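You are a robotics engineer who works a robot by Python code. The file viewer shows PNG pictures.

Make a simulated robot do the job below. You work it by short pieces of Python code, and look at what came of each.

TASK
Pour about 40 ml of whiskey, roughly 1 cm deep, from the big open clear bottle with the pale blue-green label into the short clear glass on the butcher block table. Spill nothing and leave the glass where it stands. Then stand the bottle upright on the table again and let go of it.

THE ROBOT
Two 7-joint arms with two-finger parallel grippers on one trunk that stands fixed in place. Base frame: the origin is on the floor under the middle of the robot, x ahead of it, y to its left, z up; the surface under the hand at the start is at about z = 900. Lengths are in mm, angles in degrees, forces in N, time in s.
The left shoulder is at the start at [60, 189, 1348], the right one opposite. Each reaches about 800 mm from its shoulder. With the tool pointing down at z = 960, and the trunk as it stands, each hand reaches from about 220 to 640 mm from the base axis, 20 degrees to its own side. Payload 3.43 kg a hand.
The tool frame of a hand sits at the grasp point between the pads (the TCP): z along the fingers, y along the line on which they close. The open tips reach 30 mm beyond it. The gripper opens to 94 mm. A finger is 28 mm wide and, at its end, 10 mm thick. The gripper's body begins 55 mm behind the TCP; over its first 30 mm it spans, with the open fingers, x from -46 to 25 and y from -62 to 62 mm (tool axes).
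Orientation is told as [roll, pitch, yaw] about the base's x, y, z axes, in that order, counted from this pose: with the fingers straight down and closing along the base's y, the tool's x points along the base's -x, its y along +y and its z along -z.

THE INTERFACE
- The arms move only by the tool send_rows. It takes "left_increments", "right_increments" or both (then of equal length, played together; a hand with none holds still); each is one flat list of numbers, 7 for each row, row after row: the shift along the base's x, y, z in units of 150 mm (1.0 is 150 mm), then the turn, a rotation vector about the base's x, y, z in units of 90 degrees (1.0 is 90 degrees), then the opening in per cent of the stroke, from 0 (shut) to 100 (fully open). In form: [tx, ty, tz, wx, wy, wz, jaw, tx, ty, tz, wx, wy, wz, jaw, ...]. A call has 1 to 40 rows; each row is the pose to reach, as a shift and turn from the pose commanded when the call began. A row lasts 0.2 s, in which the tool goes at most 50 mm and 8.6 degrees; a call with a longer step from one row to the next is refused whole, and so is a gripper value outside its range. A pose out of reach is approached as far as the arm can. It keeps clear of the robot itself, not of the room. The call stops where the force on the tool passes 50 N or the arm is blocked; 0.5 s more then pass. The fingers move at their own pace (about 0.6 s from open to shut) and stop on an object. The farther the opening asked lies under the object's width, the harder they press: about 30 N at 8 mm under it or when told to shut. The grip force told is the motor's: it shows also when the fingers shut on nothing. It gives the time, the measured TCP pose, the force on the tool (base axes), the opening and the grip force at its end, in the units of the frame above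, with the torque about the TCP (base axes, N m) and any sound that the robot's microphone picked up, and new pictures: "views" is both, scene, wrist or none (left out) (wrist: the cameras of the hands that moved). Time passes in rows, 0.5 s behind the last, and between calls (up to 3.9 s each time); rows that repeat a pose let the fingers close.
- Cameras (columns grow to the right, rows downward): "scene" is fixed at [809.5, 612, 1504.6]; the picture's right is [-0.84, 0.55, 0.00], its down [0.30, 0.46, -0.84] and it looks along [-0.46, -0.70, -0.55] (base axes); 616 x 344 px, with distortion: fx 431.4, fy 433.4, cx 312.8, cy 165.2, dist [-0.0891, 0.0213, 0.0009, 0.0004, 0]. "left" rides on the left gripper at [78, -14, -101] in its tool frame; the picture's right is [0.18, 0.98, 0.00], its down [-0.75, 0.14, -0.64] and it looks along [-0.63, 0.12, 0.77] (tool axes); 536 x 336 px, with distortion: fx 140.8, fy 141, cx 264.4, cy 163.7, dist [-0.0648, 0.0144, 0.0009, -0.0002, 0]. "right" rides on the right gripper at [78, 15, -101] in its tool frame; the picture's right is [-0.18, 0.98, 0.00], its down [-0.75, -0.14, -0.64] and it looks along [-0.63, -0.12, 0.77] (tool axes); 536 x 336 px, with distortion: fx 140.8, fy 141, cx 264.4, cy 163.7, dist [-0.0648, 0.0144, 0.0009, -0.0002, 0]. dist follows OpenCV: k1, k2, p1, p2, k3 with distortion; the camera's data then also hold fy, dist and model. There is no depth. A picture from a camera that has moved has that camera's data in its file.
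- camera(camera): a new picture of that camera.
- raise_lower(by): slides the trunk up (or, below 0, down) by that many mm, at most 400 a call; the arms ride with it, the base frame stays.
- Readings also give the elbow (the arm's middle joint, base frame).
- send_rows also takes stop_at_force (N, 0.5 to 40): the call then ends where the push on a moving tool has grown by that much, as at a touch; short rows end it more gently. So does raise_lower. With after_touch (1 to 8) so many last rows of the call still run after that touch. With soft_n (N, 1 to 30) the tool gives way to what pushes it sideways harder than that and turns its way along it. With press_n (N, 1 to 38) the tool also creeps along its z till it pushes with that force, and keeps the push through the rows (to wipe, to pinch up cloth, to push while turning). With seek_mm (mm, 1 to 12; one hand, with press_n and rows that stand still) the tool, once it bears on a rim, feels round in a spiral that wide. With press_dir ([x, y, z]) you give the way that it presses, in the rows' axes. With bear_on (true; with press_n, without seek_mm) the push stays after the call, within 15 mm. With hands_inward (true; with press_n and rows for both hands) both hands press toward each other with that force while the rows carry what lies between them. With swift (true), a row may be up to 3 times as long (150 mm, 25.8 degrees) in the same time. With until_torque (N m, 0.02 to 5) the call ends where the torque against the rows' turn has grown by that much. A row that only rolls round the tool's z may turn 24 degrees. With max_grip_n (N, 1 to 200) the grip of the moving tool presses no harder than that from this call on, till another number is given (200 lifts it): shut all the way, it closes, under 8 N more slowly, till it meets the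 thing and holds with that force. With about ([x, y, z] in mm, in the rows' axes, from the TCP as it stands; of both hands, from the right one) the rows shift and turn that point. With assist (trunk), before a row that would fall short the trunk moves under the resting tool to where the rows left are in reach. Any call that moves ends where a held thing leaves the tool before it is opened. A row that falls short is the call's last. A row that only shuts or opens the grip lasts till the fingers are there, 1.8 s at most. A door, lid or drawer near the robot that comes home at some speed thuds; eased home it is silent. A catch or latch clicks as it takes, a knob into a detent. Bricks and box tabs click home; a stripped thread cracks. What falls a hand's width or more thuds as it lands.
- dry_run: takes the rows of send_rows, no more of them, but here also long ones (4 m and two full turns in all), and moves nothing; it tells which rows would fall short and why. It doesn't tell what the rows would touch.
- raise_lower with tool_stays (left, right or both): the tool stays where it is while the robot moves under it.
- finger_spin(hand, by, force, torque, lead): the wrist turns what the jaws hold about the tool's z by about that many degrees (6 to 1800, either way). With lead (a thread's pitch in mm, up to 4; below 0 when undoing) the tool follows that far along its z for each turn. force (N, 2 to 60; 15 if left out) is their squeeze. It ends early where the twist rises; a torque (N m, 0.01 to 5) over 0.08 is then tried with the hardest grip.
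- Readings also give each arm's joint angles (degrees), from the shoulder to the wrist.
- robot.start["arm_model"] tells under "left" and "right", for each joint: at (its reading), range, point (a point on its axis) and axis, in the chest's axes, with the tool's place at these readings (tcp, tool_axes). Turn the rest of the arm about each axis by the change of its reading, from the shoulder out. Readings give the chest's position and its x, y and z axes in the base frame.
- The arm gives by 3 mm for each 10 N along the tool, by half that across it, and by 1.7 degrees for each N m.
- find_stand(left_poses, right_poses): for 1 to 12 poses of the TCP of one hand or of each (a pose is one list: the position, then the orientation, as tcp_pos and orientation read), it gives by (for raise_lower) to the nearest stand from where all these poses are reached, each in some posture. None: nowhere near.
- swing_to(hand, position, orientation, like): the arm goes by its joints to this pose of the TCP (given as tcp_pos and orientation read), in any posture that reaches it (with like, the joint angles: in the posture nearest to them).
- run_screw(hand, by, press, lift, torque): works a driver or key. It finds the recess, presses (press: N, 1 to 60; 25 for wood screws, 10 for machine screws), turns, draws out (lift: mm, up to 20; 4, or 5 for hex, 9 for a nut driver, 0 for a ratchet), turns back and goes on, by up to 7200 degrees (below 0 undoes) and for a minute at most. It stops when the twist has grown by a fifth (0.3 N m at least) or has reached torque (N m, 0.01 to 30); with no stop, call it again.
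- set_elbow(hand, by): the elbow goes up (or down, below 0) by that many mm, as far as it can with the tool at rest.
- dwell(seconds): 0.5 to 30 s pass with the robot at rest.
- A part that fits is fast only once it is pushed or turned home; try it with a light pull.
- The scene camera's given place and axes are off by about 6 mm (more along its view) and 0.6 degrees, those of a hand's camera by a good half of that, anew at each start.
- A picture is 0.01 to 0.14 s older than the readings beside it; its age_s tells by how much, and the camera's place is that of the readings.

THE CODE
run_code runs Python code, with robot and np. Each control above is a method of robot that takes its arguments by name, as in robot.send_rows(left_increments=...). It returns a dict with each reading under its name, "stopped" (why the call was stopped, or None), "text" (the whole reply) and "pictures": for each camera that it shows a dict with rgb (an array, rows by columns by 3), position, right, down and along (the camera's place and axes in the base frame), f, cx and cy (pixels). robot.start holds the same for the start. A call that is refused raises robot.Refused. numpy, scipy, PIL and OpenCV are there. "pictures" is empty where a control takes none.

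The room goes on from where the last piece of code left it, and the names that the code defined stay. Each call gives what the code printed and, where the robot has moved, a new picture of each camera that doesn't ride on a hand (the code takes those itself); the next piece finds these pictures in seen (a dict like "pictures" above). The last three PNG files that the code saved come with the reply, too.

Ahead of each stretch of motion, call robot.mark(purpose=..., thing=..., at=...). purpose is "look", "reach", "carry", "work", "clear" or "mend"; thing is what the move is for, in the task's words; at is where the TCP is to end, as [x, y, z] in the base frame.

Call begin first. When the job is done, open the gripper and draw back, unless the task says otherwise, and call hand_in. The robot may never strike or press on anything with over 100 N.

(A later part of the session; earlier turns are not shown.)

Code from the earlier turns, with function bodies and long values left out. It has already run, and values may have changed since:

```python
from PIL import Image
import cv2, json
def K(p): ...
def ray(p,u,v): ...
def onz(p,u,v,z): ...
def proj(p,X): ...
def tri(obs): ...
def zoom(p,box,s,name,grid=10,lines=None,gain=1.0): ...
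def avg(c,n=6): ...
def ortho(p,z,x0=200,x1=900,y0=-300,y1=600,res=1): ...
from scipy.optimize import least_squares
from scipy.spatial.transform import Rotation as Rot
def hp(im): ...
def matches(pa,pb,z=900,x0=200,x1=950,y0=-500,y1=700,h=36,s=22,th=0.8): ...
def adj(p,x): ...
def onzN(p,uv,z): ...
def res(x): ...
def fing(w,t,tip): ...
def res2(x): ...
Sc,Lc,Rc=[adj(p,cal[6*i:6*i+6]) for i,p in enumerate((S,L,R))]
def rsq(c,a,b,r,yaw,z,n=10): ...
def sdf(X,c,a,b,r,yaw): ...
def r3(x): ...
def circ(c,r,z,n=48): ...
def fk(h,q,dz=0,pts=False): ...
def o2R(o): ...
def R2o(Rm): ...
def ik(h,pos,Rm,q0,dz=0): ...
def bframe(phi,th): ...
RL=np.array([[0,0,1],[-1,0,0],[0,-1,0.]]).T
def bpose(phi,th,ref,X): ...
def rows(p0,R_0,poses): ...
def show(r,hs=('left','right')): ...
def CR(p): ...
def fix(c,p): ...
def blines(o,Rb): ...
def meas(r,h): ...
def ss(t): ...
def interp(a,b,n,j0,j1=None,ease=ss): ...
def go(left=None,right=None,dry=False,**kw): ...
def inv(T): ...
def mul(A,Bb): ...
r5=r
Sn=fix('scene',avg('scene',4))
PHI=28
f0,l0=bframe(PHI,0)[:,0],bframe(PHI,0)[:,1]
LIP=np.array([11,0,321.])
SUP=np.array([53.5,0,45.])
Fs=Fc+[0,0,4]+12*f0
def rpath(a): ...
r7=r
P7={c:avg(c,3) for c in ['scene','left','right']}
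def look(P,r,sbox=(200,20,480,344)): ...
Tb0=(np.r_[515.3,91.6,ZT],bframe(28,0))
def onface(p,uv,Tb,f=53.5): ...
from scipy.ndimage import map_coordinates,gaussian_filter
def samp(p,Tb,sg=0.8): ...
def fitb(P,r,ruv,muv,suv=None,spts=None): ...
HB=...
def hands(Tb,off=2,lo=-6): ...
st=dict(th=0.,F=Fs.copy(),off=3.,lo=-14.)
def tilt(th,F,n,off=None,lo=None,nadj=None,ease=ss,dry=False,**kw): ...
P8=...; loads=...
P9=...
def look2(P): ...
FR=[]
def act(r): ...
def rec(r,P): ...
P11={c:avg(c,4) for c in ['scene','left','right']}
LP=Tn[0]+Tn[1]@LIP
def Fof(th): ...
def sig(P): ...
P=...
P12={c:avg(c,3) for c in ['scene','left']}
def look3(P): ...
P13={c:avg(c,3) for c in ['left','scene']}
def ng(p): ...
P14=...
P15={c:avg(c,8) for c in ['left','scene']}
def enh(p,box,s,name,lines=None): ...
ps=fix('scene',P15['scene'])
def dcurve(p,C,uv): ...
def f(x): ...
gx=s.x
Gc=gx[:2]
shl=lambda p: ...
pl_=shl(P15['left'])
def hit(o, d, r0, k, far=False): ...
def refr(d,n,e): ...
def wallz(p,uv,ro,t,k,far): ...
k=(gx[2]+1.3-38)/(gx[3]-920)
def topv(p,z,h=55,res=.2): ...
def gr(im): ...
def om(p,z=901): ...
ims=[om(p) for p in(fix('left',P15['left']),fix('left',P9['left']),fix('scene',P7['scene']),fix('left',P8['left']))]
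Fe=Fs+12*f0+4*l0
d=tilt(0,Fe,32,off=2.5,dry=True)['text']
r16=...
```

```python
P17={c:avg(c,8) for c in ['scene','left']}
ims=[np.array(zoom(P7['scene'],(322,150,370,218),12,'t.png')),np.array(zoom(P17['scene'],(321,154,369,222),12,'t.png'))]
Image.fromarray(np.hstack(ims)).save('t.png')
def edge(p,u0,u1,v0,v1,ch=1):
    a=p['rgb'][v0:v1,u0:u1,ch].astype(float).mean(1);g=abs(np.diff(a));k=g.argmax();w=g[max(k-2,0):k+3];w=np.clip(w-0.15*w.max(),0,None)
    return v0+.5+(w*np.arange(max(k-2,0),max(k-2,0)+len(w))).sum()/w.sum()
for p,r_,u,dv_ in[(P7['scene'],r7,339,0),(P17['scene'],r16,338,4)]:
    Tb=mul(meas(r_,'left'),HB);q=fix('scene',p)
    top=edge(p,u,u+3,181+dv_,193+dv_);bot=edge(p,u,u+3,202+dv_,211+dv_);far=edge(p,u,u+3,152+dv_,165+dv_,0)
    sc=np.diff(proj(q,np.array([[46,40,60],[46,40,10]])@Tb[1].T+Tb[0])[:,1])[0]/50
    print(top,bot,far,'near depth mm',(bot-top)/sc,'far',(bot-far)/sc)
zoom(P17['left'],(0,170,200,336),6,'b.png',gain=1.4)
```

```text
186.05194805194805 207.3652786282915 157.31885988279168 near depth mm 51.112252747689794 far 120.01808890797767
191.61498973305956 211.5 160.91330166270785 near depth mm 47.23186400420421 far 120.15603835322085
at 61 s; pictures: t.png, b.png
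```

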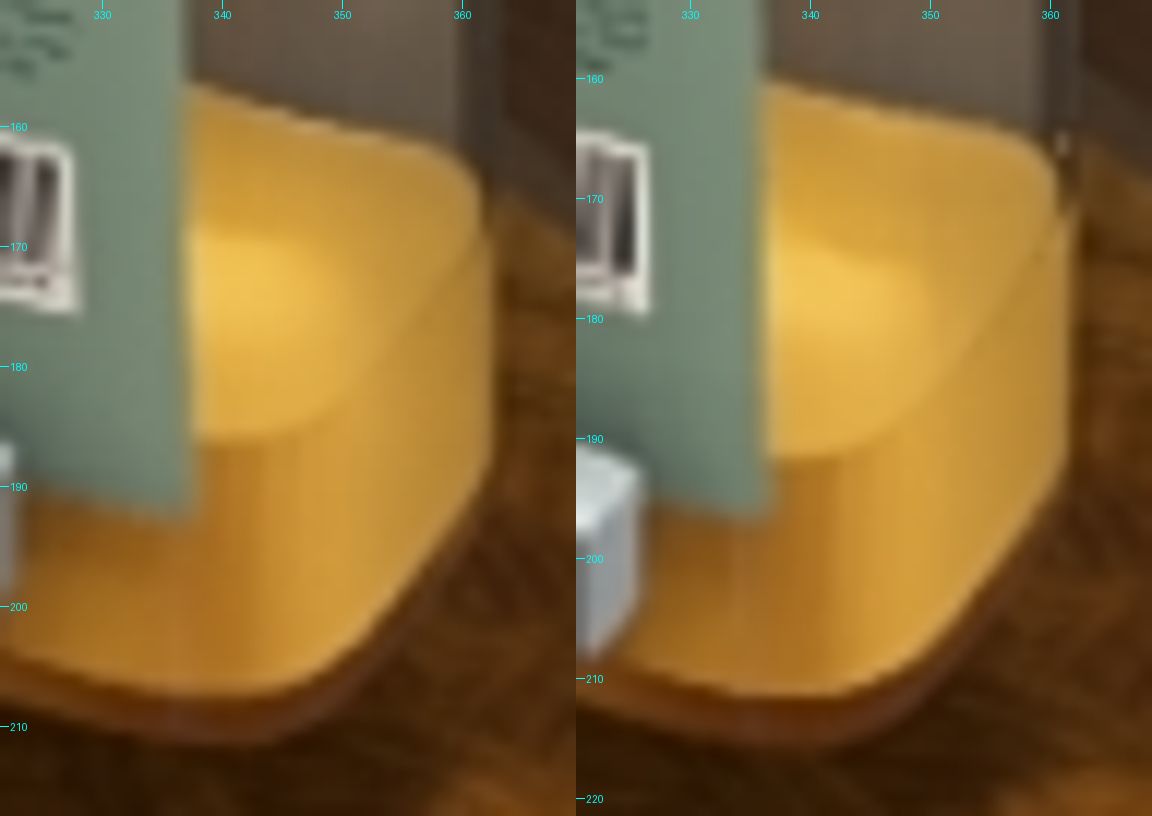

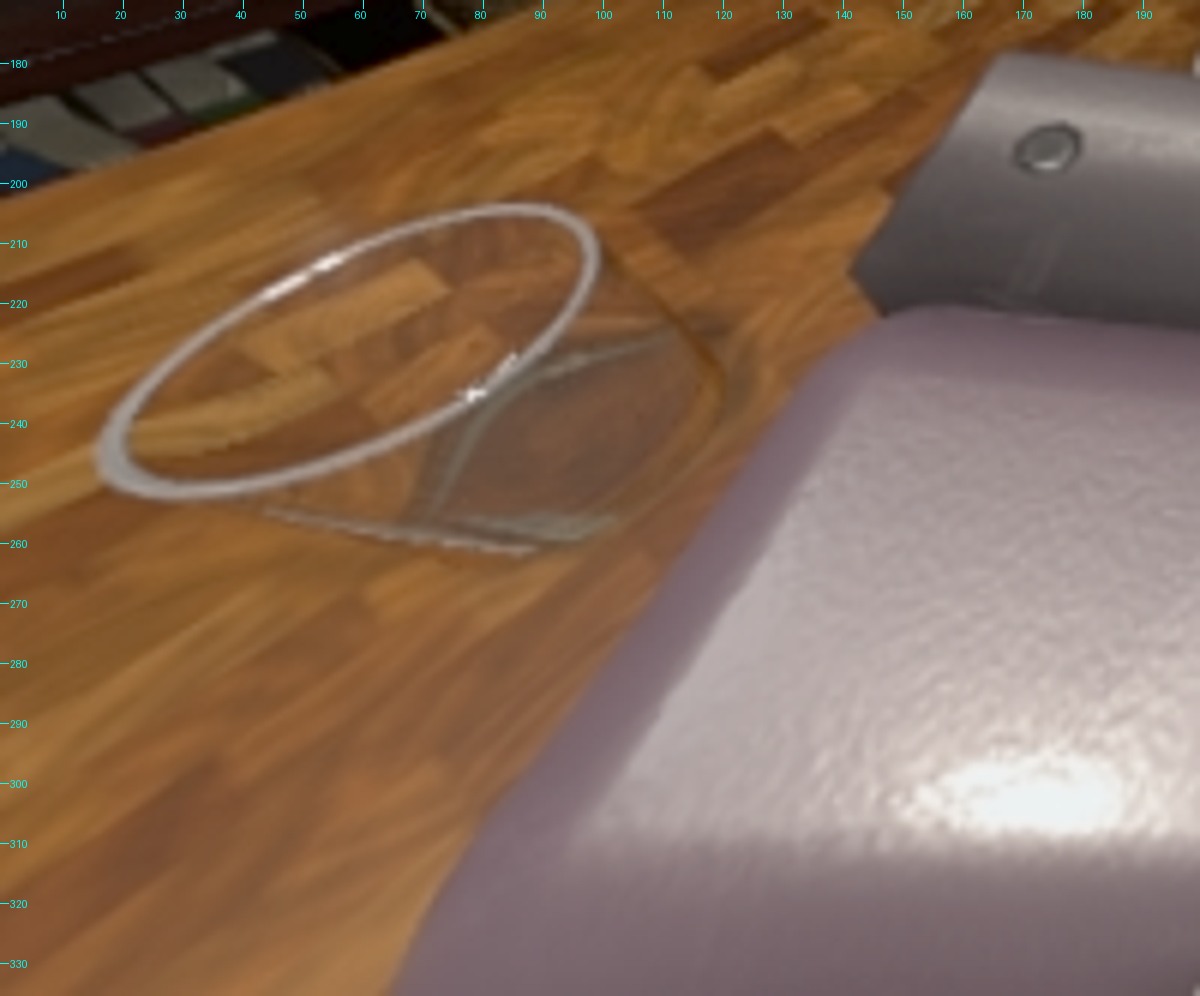

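```python
r=robot.dwell(seconds=2.0);show(r);r18=r
P18={c:avg(c,8) for c in ['scene','left','right']}
ims=[np.array(zoom(P7['scene'],(322,150,370,218),12,'t.png'))]+[np.array(zoom(p['scene'],(321,154,369,222),12,'t.png')) for p in(P17,P18)]
Image.fromarray(np.hstack(ims)).save('t.png')
for p,r_,u,dv_ in[(P7['scene'],r7,339,0),(P17['scene'],r16,338,4),(P18['scene'],r18,338,4)]:
    print(edge(p,u,u+3,181+dv_,193+dv_),edge(p,u,u+3,202+dv_,211+dv_),[round(edge(p,u+k,u+k+3,152+dv_,168+dv_,0),2) for k in(0,5,10,15)])
```

```text
t 63.0 stopped None chest [3.4, 1.3, 1197.2] {}
left [375.9, 36.7, 1205.0] [-45.4, 89.7, 72.6] [0.0, -0.3, -13.4] [0.0, 0.0, -0.01] 39.6 29.2 [7.5, 0.4, 36.6, 129.9, -70.1, -85.3, -168.1]
right [442.0, 59.8, 995.2] [-32.7, 89.8, -94.7] [0.6, 0.7, 0.9] [0.02, -0.01, 0.0] 0.3 24.0 [-8.0, 69.2, 26.4, 50.9, -107.0, -100.7, -148.2]
186.05194805194805 207.3652786282915 [np.float64(157.32), np.float64(158.76), np.float64(160.02), np.float64(161.07)]
191.61498973305956 211.5 [np.float64(160.91), np.float64(162.05), np.float64(163.01), np.float64(163.95)]
191.25555555555556 211.5 [np.float64(161.74), np.float64(163.0), np.float64(164.14), np.float64(165.09)]
at 63 s; pictures: scene, t.png
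```

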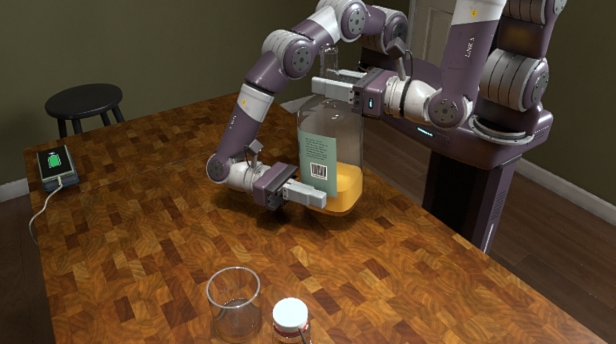

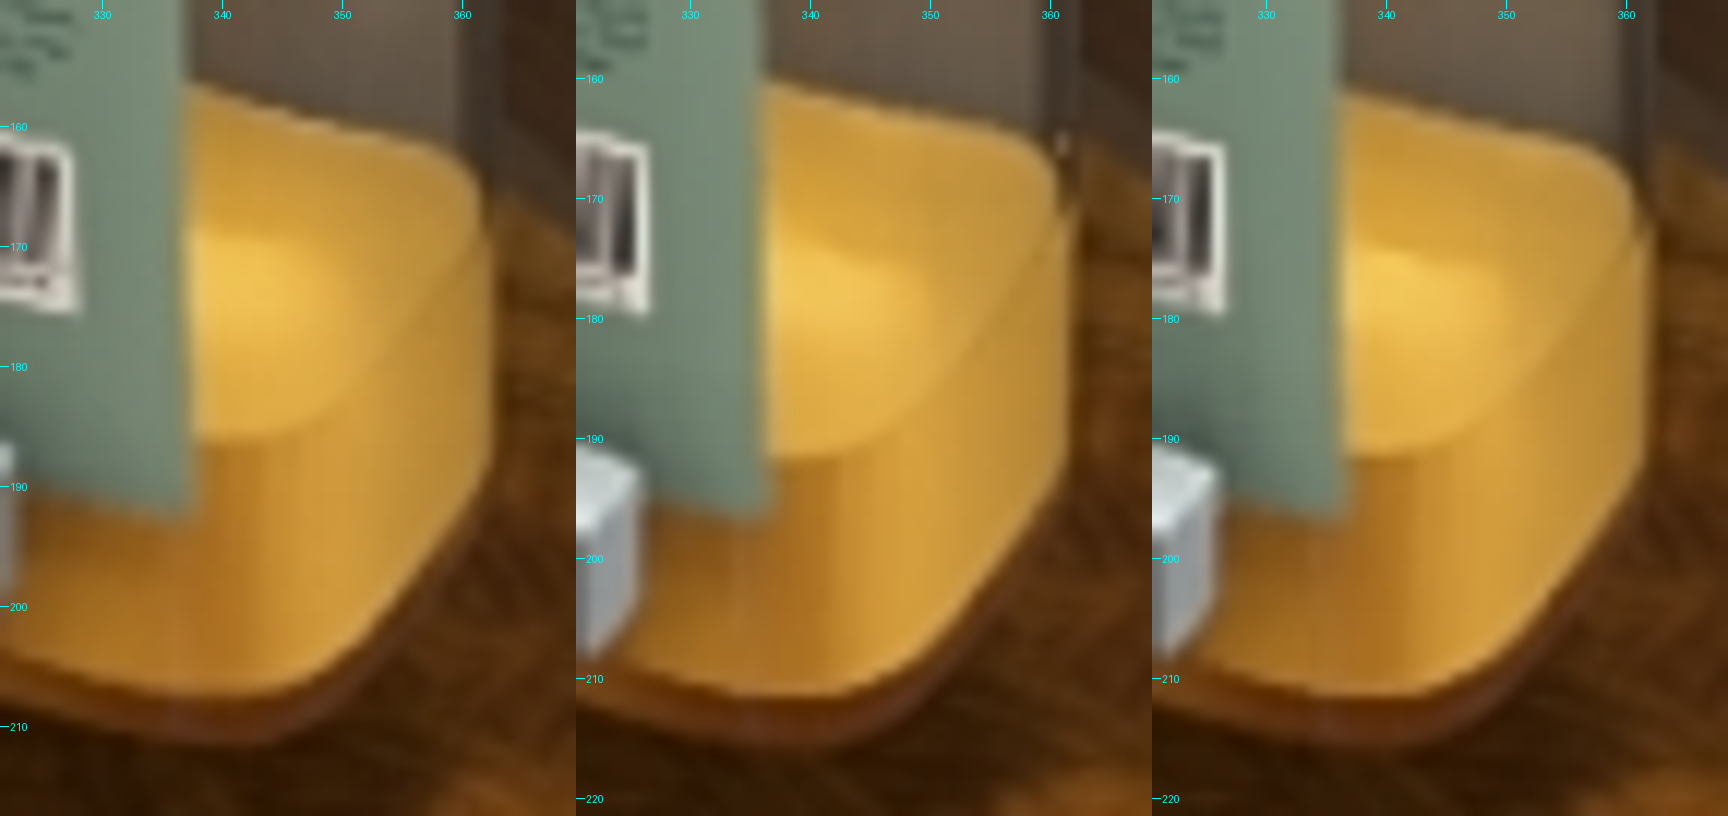

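```python
def subedge(p,C,ch,half=2.5,th=5):
    # sub-pixel edge offsets (px) along the normals of projected curve C
    uv=proj(p,C);t=np.gradient(uv,axis=0);t/=np.linalg.norm(t,axis=1)[:,None];n=np.c_[-t[:,1],t[:,0]]
    im=gaussian_filter(p['rgb'].astype(float)@np.array(ch),.7);s=np.arange(-half,half+.01,.05);o=[]
    for q,m in zip(uv,n):
        pts=q+s[:,None]*m;v=map_coordinates(im,[pts[:,1],pts[:,0]],order=3);g=abs(np.gradient(v,.05));k=g.argmax()
        if 0<k<len(s)-1 and g[k]>th:o.append(q+s[k]*m)
    return np.array(o)
def outline(t0,t1,a,r,z,n=40):
    C=rsq([0,0],a,a,r,0,z,30)[:-1];C=np.vstack([C[i]+(C[(i+1)%len(C)]-C[i])*k/20 for i in range(len(C)) for k in range(20)])
    an=np.degrees(np.arctan2(C[:,1],C[:,0]));return np.array([C[abs((an-t+180)%360-180).argmin()] for t in np.linspace(t0,t1,n)])
W=lambda C,T:C@T[1].T+T[0]
def topc(t0,t1,h,T,n=40):
    C=outline(t0,t1,103,27.7,h,n);C[:,2]=h-(C[:,0]*T[1][2,0]+C[:,1]*T[1][2,1])/T[1][2,2];return W(C,T)
ll,aa_=np.meshgrid(np.arange(-25,42,1.),np.arange(78,186,1.));DP=np.c_[np.full(ll.size,53.5),ll.ravel(),aa_.ravel()]
DP[:,0]-=np.clip(DP[:,1]-25,0,11)**2/58
def samp(p,Tb,sg=1.0):
    uv=proj(p,DP@Tb[1].T+Tb[0]);v=map_coordinates(gaussian_filter(p['rgb'][:,:,2].astype(float),sg),[uv[:,1],uv[:,0]],order=1);return (v-v.mean())/v.std()
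def level(p,T,fit=True):
    bot=outline(15,112,102,27.7,9.3,60)
    mv=lambda x:(T[0]+x[:3]+T[1]@[0,0,255]-Rot.from_rotvec(np.radians(x[3:])).as_matrix()@T[1]@[0,0,255],Rot.from_rotvec(np.radians(x[3:])).as_matrix()@T[1])
    x=np.zeros(6)
    for it in range(2):
        eb=subedge(p,W(bot,mv(x)),[.5,.5,0])
        if fit:
            ref=samp(Sc,Tb0,1.15);bb=outline(0,125,102,27.7,9.3,120)
            x=least_squares(lambda x:np.r_[(samp(p,mv(x))-ref)*.6,dcurve(p,W(bb,mv(x)),eb)/.25,x[:3]/1.5,x[3:]/.7],x+1e-3).x
    T2=mv(x);out=[]
    hb=least_squares(lambda h:dcurve(p,W(outline(0,125,102,27.7,h[0],120),T2),eb),[9.3]).x[0]
    for t0,t1,ch,th in[(42,62,[0,1,0],3),(62,110,[0,1,0],1.5),(152,190,[1,0,0],5)]:
        h=62
        for it in range(2):
            e=subedge(p,topc(t0,t1,h,T2),ch,2.5 if it==0 else 1.2,th);h=least_squares(lambda h:dcurve(p,topc(t0-8,t1+8,h[0],T2,60),e),[h],loss='soft_l1',f_scale=.3).x[0]
        out.append(h)
    print(x,'bottom',round(hb,2),'near, side, far',np.array(out),'mean-bottom',round((out[0]+out[2])/2-hb,2));return T2
level(Sc,Tb0,False);level(Sc,Tb0)
level(Sn,mul(meas(r5,'left'),(np.array([-255,0,4.]),RL.T)))
for p,r_ in[(P7,r7),(P17,r16),(P18,r18)]: T18=level(fix('scene',p['scene']),mul(meas(r_,'left'),HB))
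```

```text
Traceback (most recent call last):
  File "code38", line 37, in <module>
    level(Sc,Tb0,False);level(Sc,Tb0)
    ~~~~~^^^^^^^^^^^^^^
  File "code38", line 30, in level
    hb=least_squares(lambda h:dcurve(p,W(outline(0,125,102,27.7,h[0],120),T2),eb),[9.3]).x[0]
       ~~~~~~~~~~~~~^^^^^^^^^^^^^^^^^^^^^^^^^^^^^^^^^^^^^^^^^^^^^^^^^^^^^^^^^^^^^^^^^^^^
ValueError: Residuals are not finite in the initial point.
at 63 s; pictures: none, as the robot has not moved
```

```python
import functools
@functools.lru_cache(None)
def _ol(t0,t1,a,r,n):
    t=np.radians(np.linspace(t0,t1,n));d=np.c_[np.cos(t),np.sin(t)];s=np.full(n,55.)
    for i in range(30): s-=sdf(d*s[:,None],np.zeros(2),a,a,r,0)
    return d*s[:,None]
def outline(t0,t1,a,r,z,n=40): return np.c_[_ol(t0,t1,a,r,n),np.full(n,float(z))]
level(Sc,Tb0,False);level(Sc,Tb0)
level(Sn,mul(meas(r5,'left'),(np.array([-255,0,4.]),RL.T)))
for p,r_ in[(P7,r7),(P17,r16),(P18,r18)]: T18=level(fix('scene',p['scene']),mul(meas(r_,'left'),HB))
```

```text
[0. 0. 0. 0. 0. 0.] bottom 10.24 near, side, far [65.03 64.35 62.29] mean-bottom 53.42
[ 1.43  0.24  0.34 -0.16  0.86 -0.55] bottom 9.44 near, side, far [64.24 64.74 60.67] mean-bottom 53.01
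[ 3.77 -0.17  1.78  0.17  1.67 -1.31] bottom 9.45 near, side, far [63.78 66.72 60.1 ] mean-bottom 52.5
[ 4.38 -9.79 -3.2   1.51  3.33 -3.93] bottom 9.25 near, side, far [63.66 64.83 60.12] mean-bottom 52.64
[  5.48 -10.37  -4.     1.13   3.58  -4.63] bottom 9.25 near, side, far [60.54 63.05 60.42] mean-bottom 51.23
[  5.74 -10.67  -3.96   1.16   3.54  -4.45] bottom 9.24 near, side, far [60.8  61.65 57.7 ] mean-bottom 50.0
at 63 s; pictures: none, as the robot has not moved
```

```python
def lev(p,dbg=False):
    q=shl(p);cam=q['position'];az0=np.arctan2(*(Gc-cam[:2])[::-1]);D=151.
    zs=np.arange(902,930,.1);out=[]
    im=gaussian_filter(np.log(p['rgb'][:,:,1].astype(float)+8),.8);M=[]
    for a in np.radians(np.arange(-7,-2.4,.3)):
        Da=115.5*np.cos(a)+np.sqrt(35.5**2-(115.5*np.sin(a))**2)-160*a*a
        X=np.c_[np.full(len(zs),cam[0]+Da*np.cos(az0+a)),np.full(len(zs),cam[1]+Da*np.sin(az0+a)),zs]
        uv=proj(q,X);M.append(map_coordinates(im,[uv[:,1],uv[:,0]],order=3))
    M=np.array(M);g=gaussian_filter(np.median(np.gradient(M,axis=1),0),4)
    m=(zs>906.5)&(zs<920);z=zs[m][g[m].argmax()]
    return (z,M,g) if dbg else z
ims=[]
for n,p in[('dry',P),('12',P12),('13',P13),('13b',FR[-1][1]),('14',P14),('15',P15)]:
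    z,M,g=lev(p['left'],True);print(n,round(z,2),g.max()*100);M=np.exp(M);ims.append(cv2.resize((M/M.max()*255).astype(np.uint8),(1120,100)))
Image.fromarray(np.vstack(ims)).save('t.png')
```

```text
dry 906.5 1.237176631260868
12 908.1 1.0426540456889104
13 910.8 0.8992148865745138
13b 907.2 1.060353540357774
14 911.7 0.896788937439175
15 911.8 1.1494299107260848
at 63 s; pictures: t.png
```

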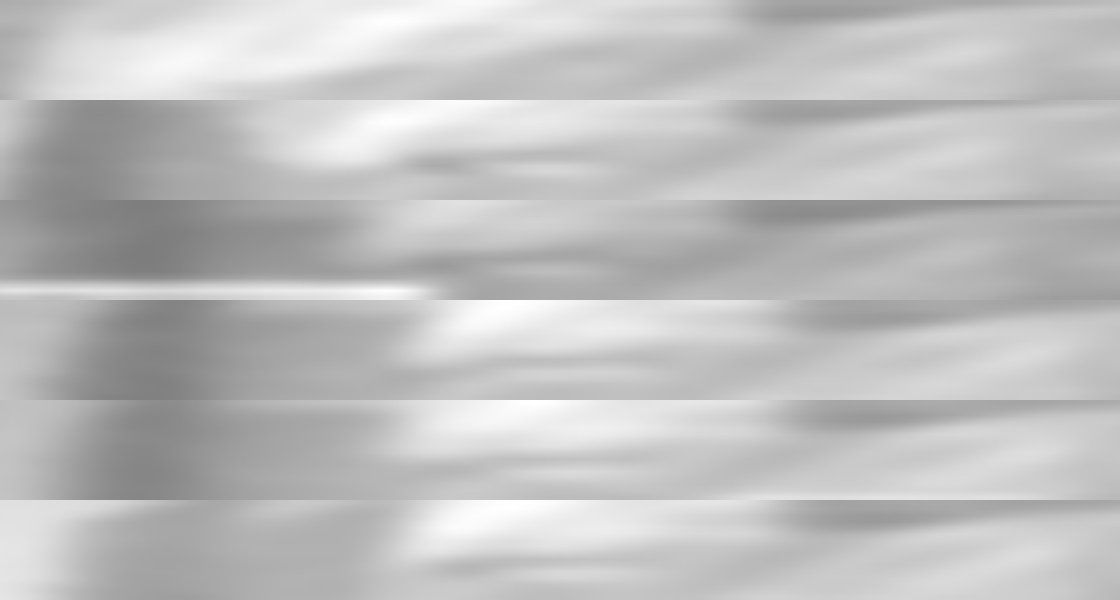

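```python
def lev(p,dbg=False,zmin=909):
    q=shl(p);cam=q['position'];az0=np.arctan2(*(Gc-cam[:2])[::-1])
    zs=np.arange(900,928,.1)
    im=gaussian_filter(np.log(p['rgb'][:,:,1].astype(float)+8),.8);M=[]
    for a in np.radians(np.arange(-10.2,-7.1,.2)):
        Da=115.5*np.cos(a)+np.sqrt(35.5**2-(115.5*np.sin(a))**2)-160*a*a
        X=np.c_[np.full(len(zs),cam[0]+Da*np.cos(az0+a)),np.full(len(zs),cam[1]+Da*np.sin(az0+a)),zs]
        uv=proj(q,X);M.append(map_coordinates(im,[uv[:,1],uv[:,0]],order=3))
    M=np.array(M);g=gaussian_filter(np.median(np.gradient(M,axis=1),0),4)
    m=(zs>zmin)&(zs<919);z=zs[m][g[m].argmax()];m=(zs>917)&(zs<926);zd=zs[m][g[m].argmin()]
    return (z,zd,M,g) if dbg else (z,zd)
ims=[]
for n,p,zm in[('dry',P,901),('dry11',P11,901),('12',P12,906.5),('13',P13,909),('13b',FR[-1][1],909),('14',P14,909),('15',P15,909)]:
    z,zd,M,g=lev(p['left'],True,zm);print(n,round(z,2),round(zd,2),round(zd-z,2));M=np.exp(M);ims.append(cv2.resize((M/M.max()*255).astype(np.uint8),(1120,80)))
Image.fromarray(np.vstack(ims)).save('t.png')
print(tilt(92.5,Fof(94.0),32,off=1.5,dry=True)['text'])
```

```text
dry 904.7 920.7 16.0
dry11 902.9 920.8 17.9
12 908.9 920.5 11.6
13 913.1 920.5 7.4
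13b 914.5 921.9 7.4
14 913.2 921.9 8.7
15 912.9 921.8 8.9
every row is in reach
at 63 s; pictures: scene, t.png
```

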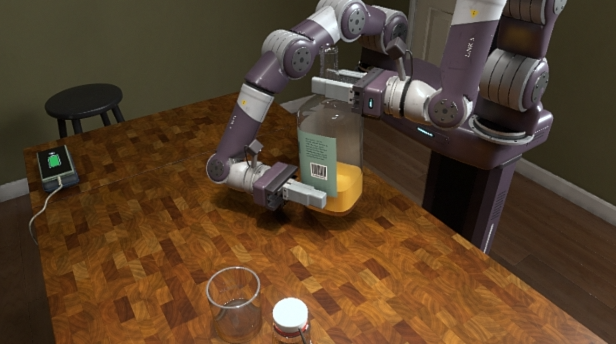

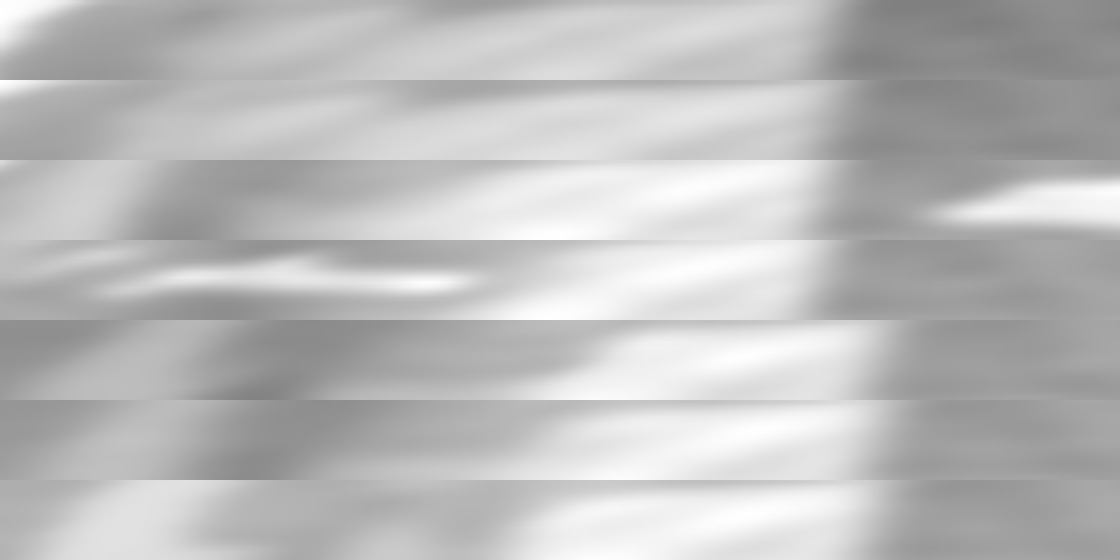

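```python
robot.mark(purpose='work',thing='whiskey bottle',at=hands(bpose(PHI,96,LIP,LP))[0][0].tolist())
r=tilt(94.6,Fof(94.6),36,off=1.5,views='both');show(r);loads(r);rec(r,r['pictures']);r19=r
P19={c:avg(c,3) for c in ['scene','left']};print(lev(P19['left']));look2(P19)
```

```text
t 70.5 stopped None chest [4.3, 0.9, 1196.4] {}
left [593.0, 155.2, 1024.0] [90.3, -4.3, -151.8] [0.0, -1.4, -5.8] [-0.07, -0.01, -0.01] 39.6 29.0 [18.6, 65.3, 16.0, 72.7, -81.4, -86.1, -60.2]
right [407.6, 43.3, 971.7] [-90.1, -4.5, -151.9] [0.7, 1.4, -8.4] [0.01, -0.09, 0.03] 0.3 23.5 [-6.6, 70.3, 22.3, 64.6, -110.1, -98.1, -64.4]
left F(f,l,a) [ 5.83 -1.24 -0.19] T [ 0.02  0.02 -0.07] err [1.75 0.71 2.17] [-0.2  -0.3  -0.32]
right F(f,l,a) [8.27 0.91 1.94] T [-0.03 -0.08 -0.04] err [ 1.22 -0.05  0.83] [-0.1  -0.1   0.09]
70.5 94.6 94.83 stream 0.0 [0.8  0.79 0.85] 0 None {}
(np.float64(912.2000000000028), np.float64(920.4000000000046))
at 71 s; pictures: scene, a.png, b.png
```

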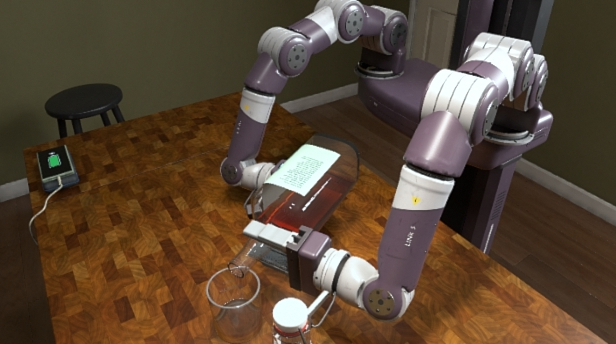

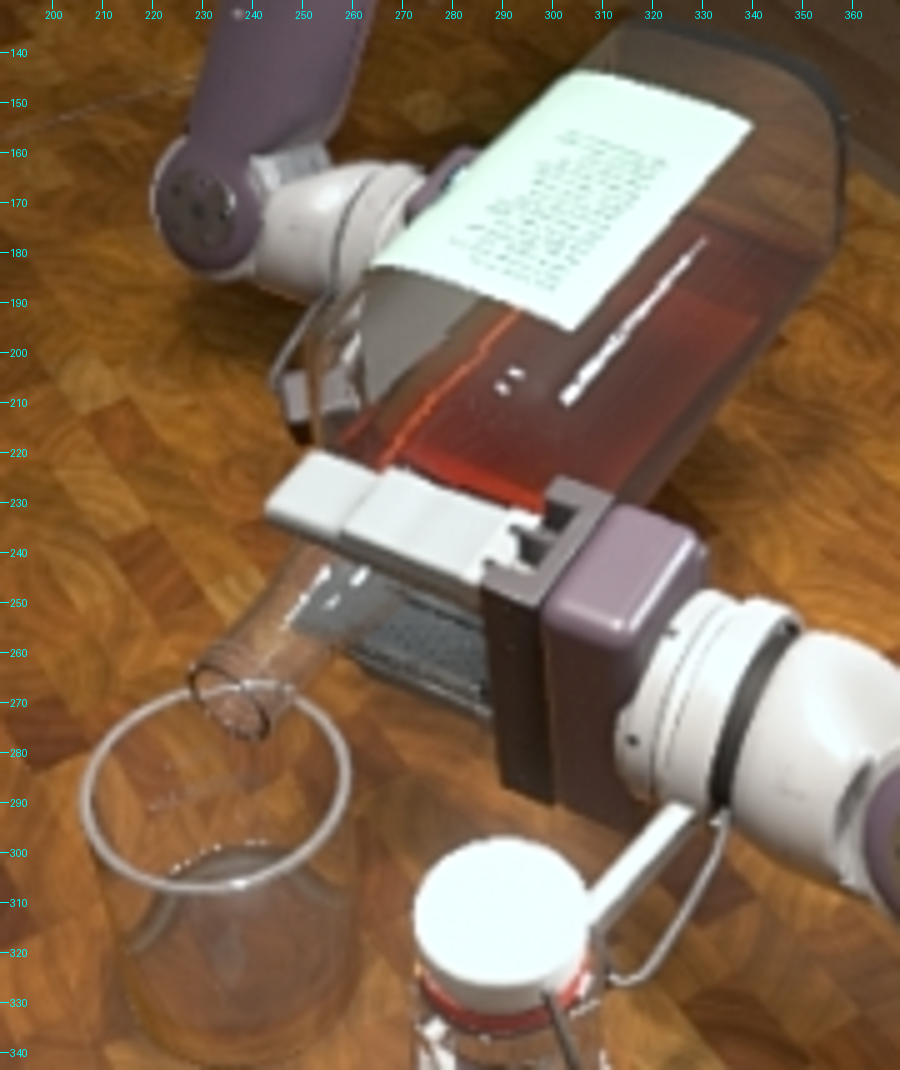

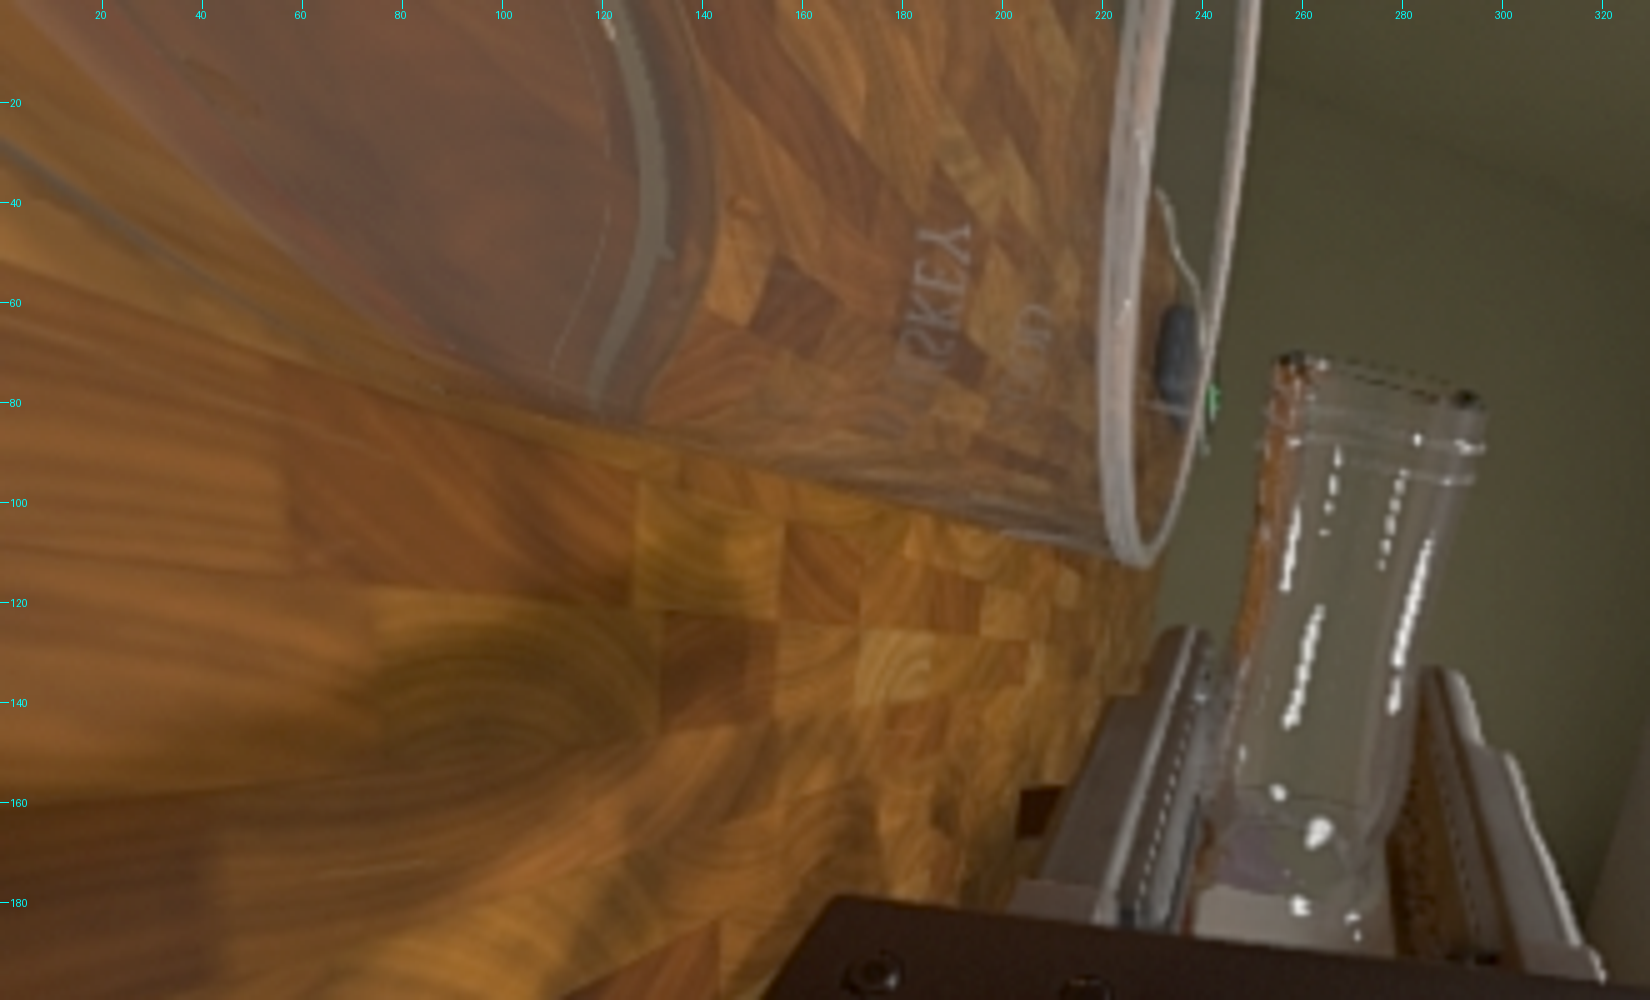

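```python
TR=[];gaps=[];t_flow=None;Vm=29.;tl=r19['time_s'];al=act(r19);t_step=tl
def obs(r,p):
    global Vm,tl,al,t_flow
    t=r['time_s'];a=act(r)
    for k in range(10):
        V0=52+44*(al+(a-al)*(k+.5)/10-96.38);Vm+=0.00253*max(V0-Vm,0)**2*min(t-tl,1.2)/10
    tl,al=t,a
    z,zd=lev(p,zmin=910.5);gaps.append(zd-z);nk=sig({'left':p,'scene':P19['scene']})[2]
    if t_flow is None and nk>30:t_flow=t
    TR.append((r,p));print(t,round(st['th'],2),round(a,2),'edge',round(z,1),round(zd,1),'gap',round(zd-z,1),'neck',nk,'model',round(Vm,1),r['stopped'])
    return (len(gaps)>2 and np.median(gaps[-3:])<=5.6) or Vm>46 or (t_flow and t-t_flow>9) or r['stopped']
def step(dth,n=2):
    global t_step
    th=st['th']+dth;r=tilt(th,Fof(th),n,ease=lambda t:t,views='wrist');t_step=r['time_s'];return r,r['pictures']['left']
try:
    done=obs(*step(0.9,3))
    while not done and len(TR)<30:
        if (al<96.35 and (t_flow is None or tl-t_step>2)) or (t_flow is None and tl-t_step>1.4) or (tl-t_step>4 and np.median(gaps[-3:])>7.2): done=obs(*step(0.3))
        else:
            r=robot.dwell(seconds=0.5);done=obs(r,robot.camera(camera='left')['pictures']['left'])
finally:
    th=93.6;r=tilt(th,Fof(th),3,views='both');obs(r,r['pictures']['left']);r20=r
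ims=[np.array(zoom(p,(100,20,270,90),3,'t.png',gain=1.4,grid=0)) for r_,p in TR][-15:]
while len(ims)%3: ims.append(ims[0]*0)
Image.fromarray(np.vstack([np.hstack(ims[i:i+3]) for i in range(0,len(ims),3)])).save('t.png')
```

```text
72.1 95.5 95.16 edge 913.9 922.3 gap 8.4 neck 0 model 29.0 None
72.9 95.8 95.7 edge 912.3 920.2 gap 7.9 neck 0 model 29.0 None
73.8 96.1 96.49 edge 913.4 921.6 gap 8.2 neck 8 model 29.5 None
74.5 96.1 96.52 edge 913.3 921.5 gap 8.2 neck 95 model 30.8 None
75.2 96.1 96.55 edge 915.5 921.5 gap 6.0 neck 93 model 32.1 None
75.9 96.1 96.52 edge 916.2 921.5 gap 5.3 neck 61 model 33.3 None
76.6 96.1 96.52 edge 916.2 921.5 gap 5.3 neck 84 model 34.4 None
77.7 93.6 94.37 edge 916.1 920.3 gap 4.2 neck 70 model 34.5 None
at 78 s; pictures: scene, t.png
```

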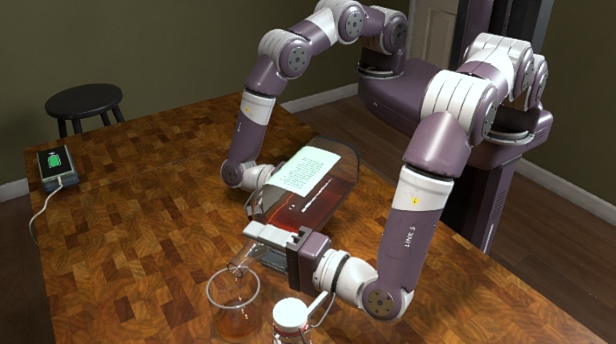

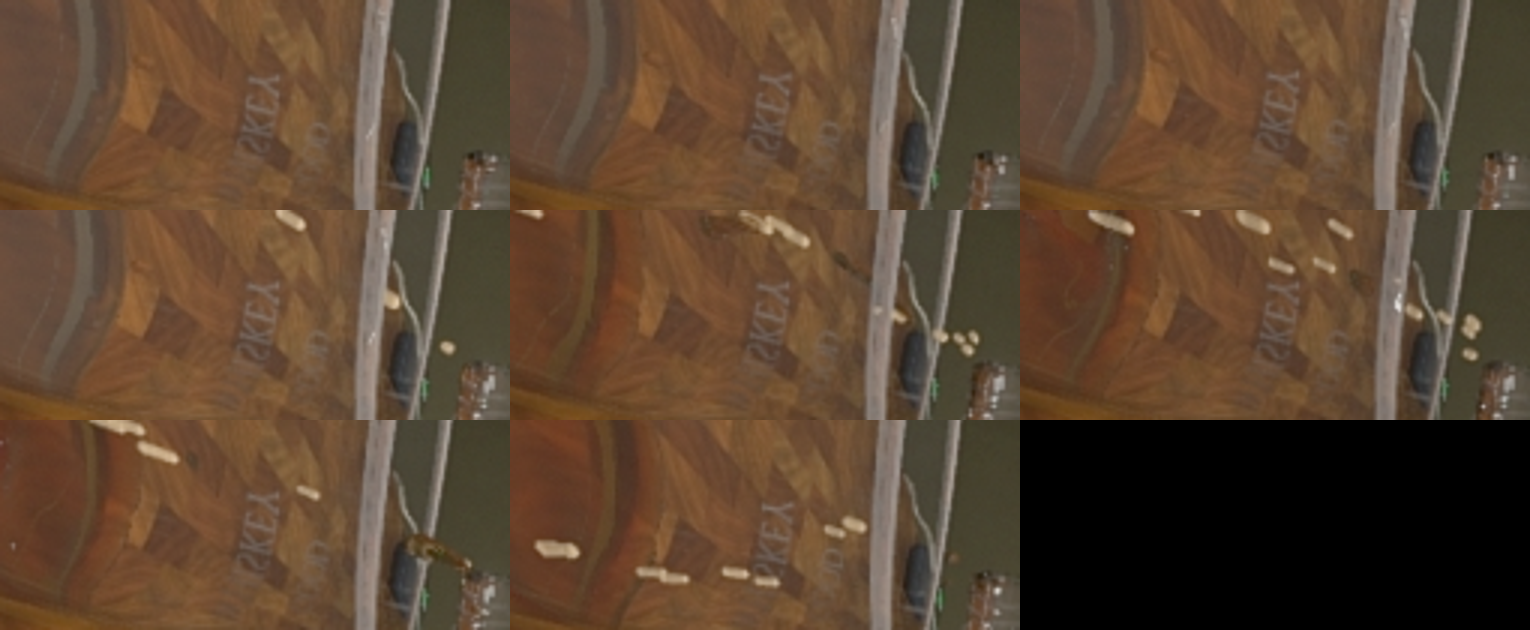

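```python
P20={c:avg(c,6) for c in ['left','scene']};print(lev(P20['left'],zmin=910.5))
ims=[np.array(zoom(p['left'],(0,0,300,110),5,'t.png',gain=1.4)) for p in(P19,P20)]
Image.fromarray(np.vstack(ims)).save('t.png')
ims=[np.array(enh(p['scene'],(205,285,268,344),10,'b.png')) for p in(P19,P20)]
Image.fromarray(np.hstack(ims)).save('b.png')
```

```text
(np.float64(915.5000000000035), np.float64(920.4000000000046))
at 79 s; pictures: t.png, b.png
```

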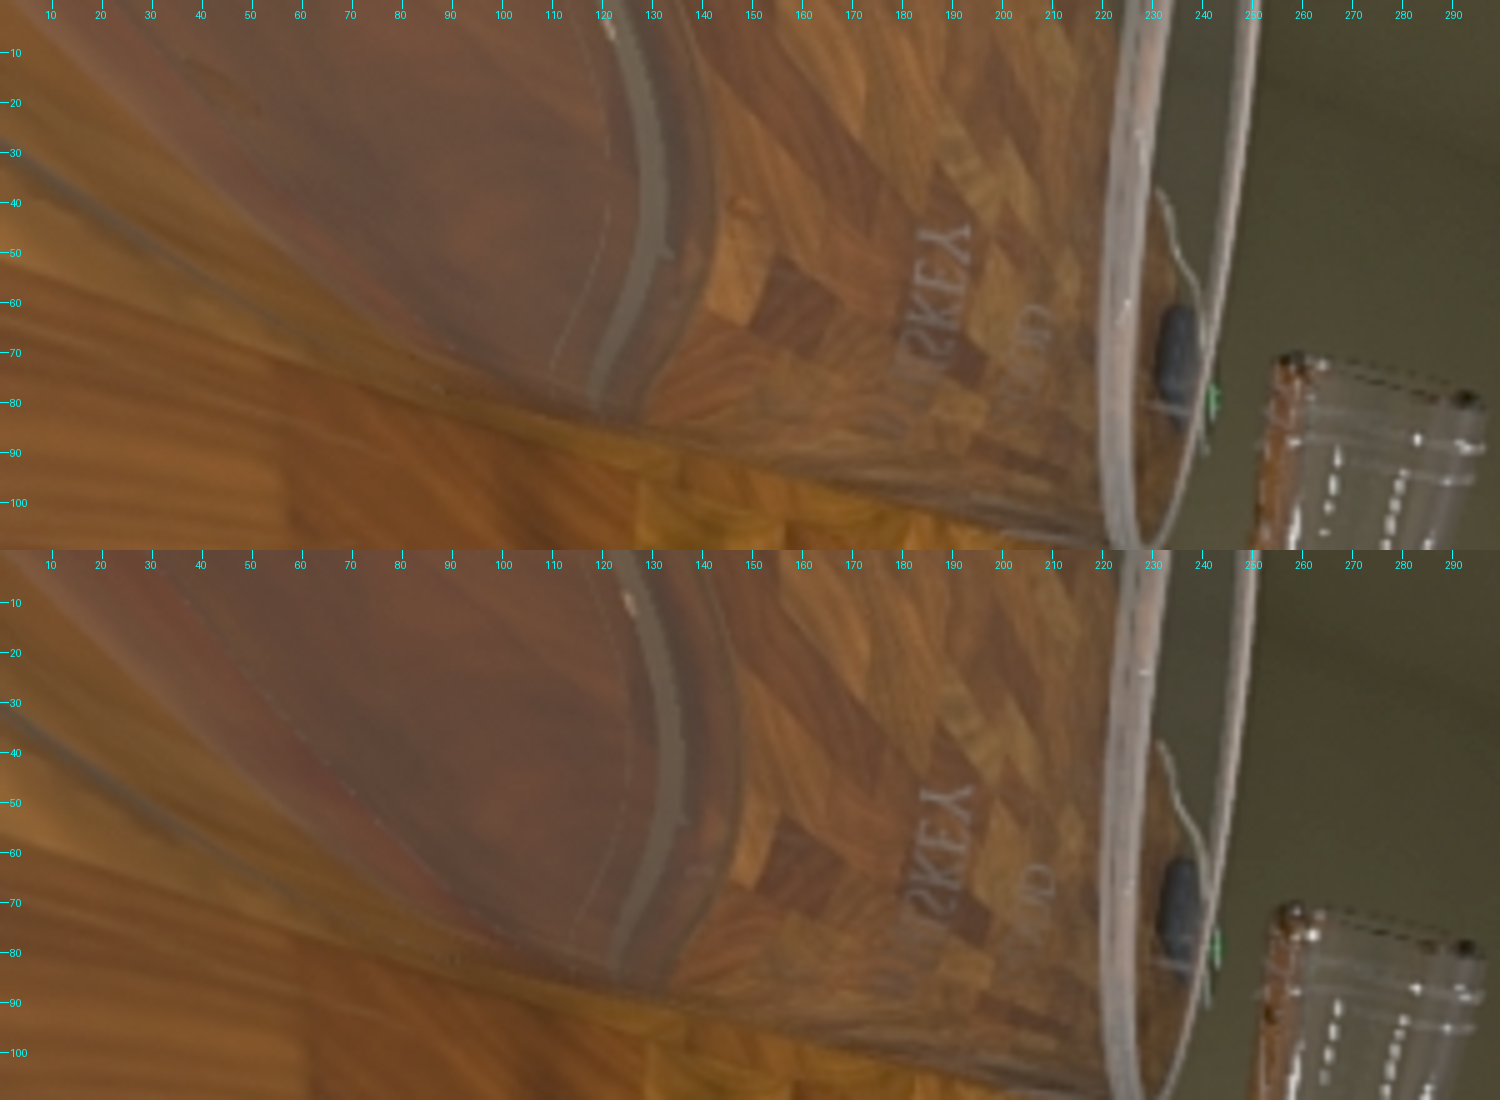

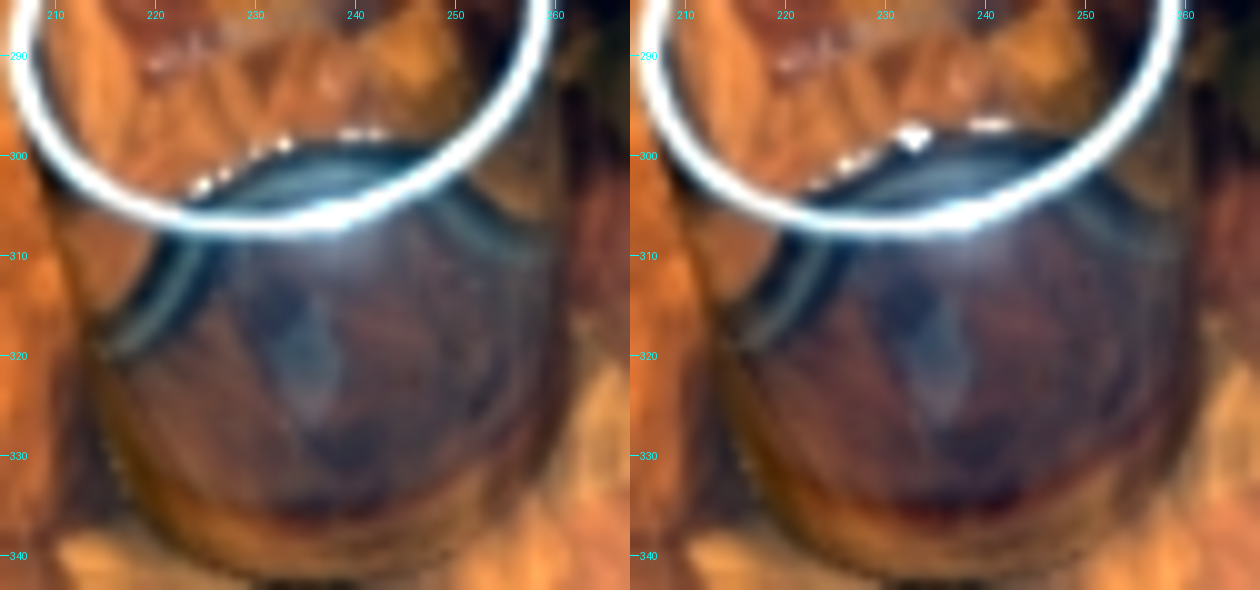

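```python
robot.mark(purpose='work',thing='whiskey bottle',at=hands(bpose(PHI,0,SUP,Fe))[0][0].tolist())
r=tilt(0,Fe,32,off=2.5);show(r);r21=r;loads(r)
P21={c:avg(c,4) for c in ['scene','left','right']}
T21=level(fix('scene',P21['scene']),mul(meas(r,'left'),HB));print(T21[0],bframe(PHI,0).T@T21[1])
look(P21,r)
```

```text
t 85.8 stopped None chest [3.1, -0.4, 1201.3] {}
left [377.8, 36.7, 1204.7] [-47.4, 89.6, 70.3] [-0.1, -0.7, -13.1] [-0.04, -0.06, 0.02] 39.6 29.4 [7.5, -0.8, 39.5, 127.8, -70.2, -85.2, -167.7]
right [443.6, 59.2, 996.0] [-118.1, 89.6, 179.9] [-0.2, -0.7, -0.2] [0.01, 0.01, 0.0] 0.3 23.8 [-7.9, 71.2, 23.7, 52.0, -106.9, -100.9, -148.4]
left F(f,l,a) [ -0.42  -0.57 -13.1 ] T [-0.06 -0.03  0.02] err [ 2.5   0.22 -0.73] [ 0.27 -0.3  -0.3 ]
right F(f,l,a) [-0.51 -0.52 -0.2 ] T [0.01 0.   0.  ] err [0.16 0.19 0.57] [0.19 0.35 0.  ]
[  6.19 -12.11  -4.13   0.32   3.16  -2.97] bottom 9.2 near, side, far [59.86 60.76 57.18] mean-bottom 49.32
[370.31  32.03 945.54] [[ 1.    0.06  0.03]
 [-0.06  0.99 -0.08]
 [-0.04  0.08  1.  ]]
at 86 s; pictures: scene, a.png, b.png, c.png
```

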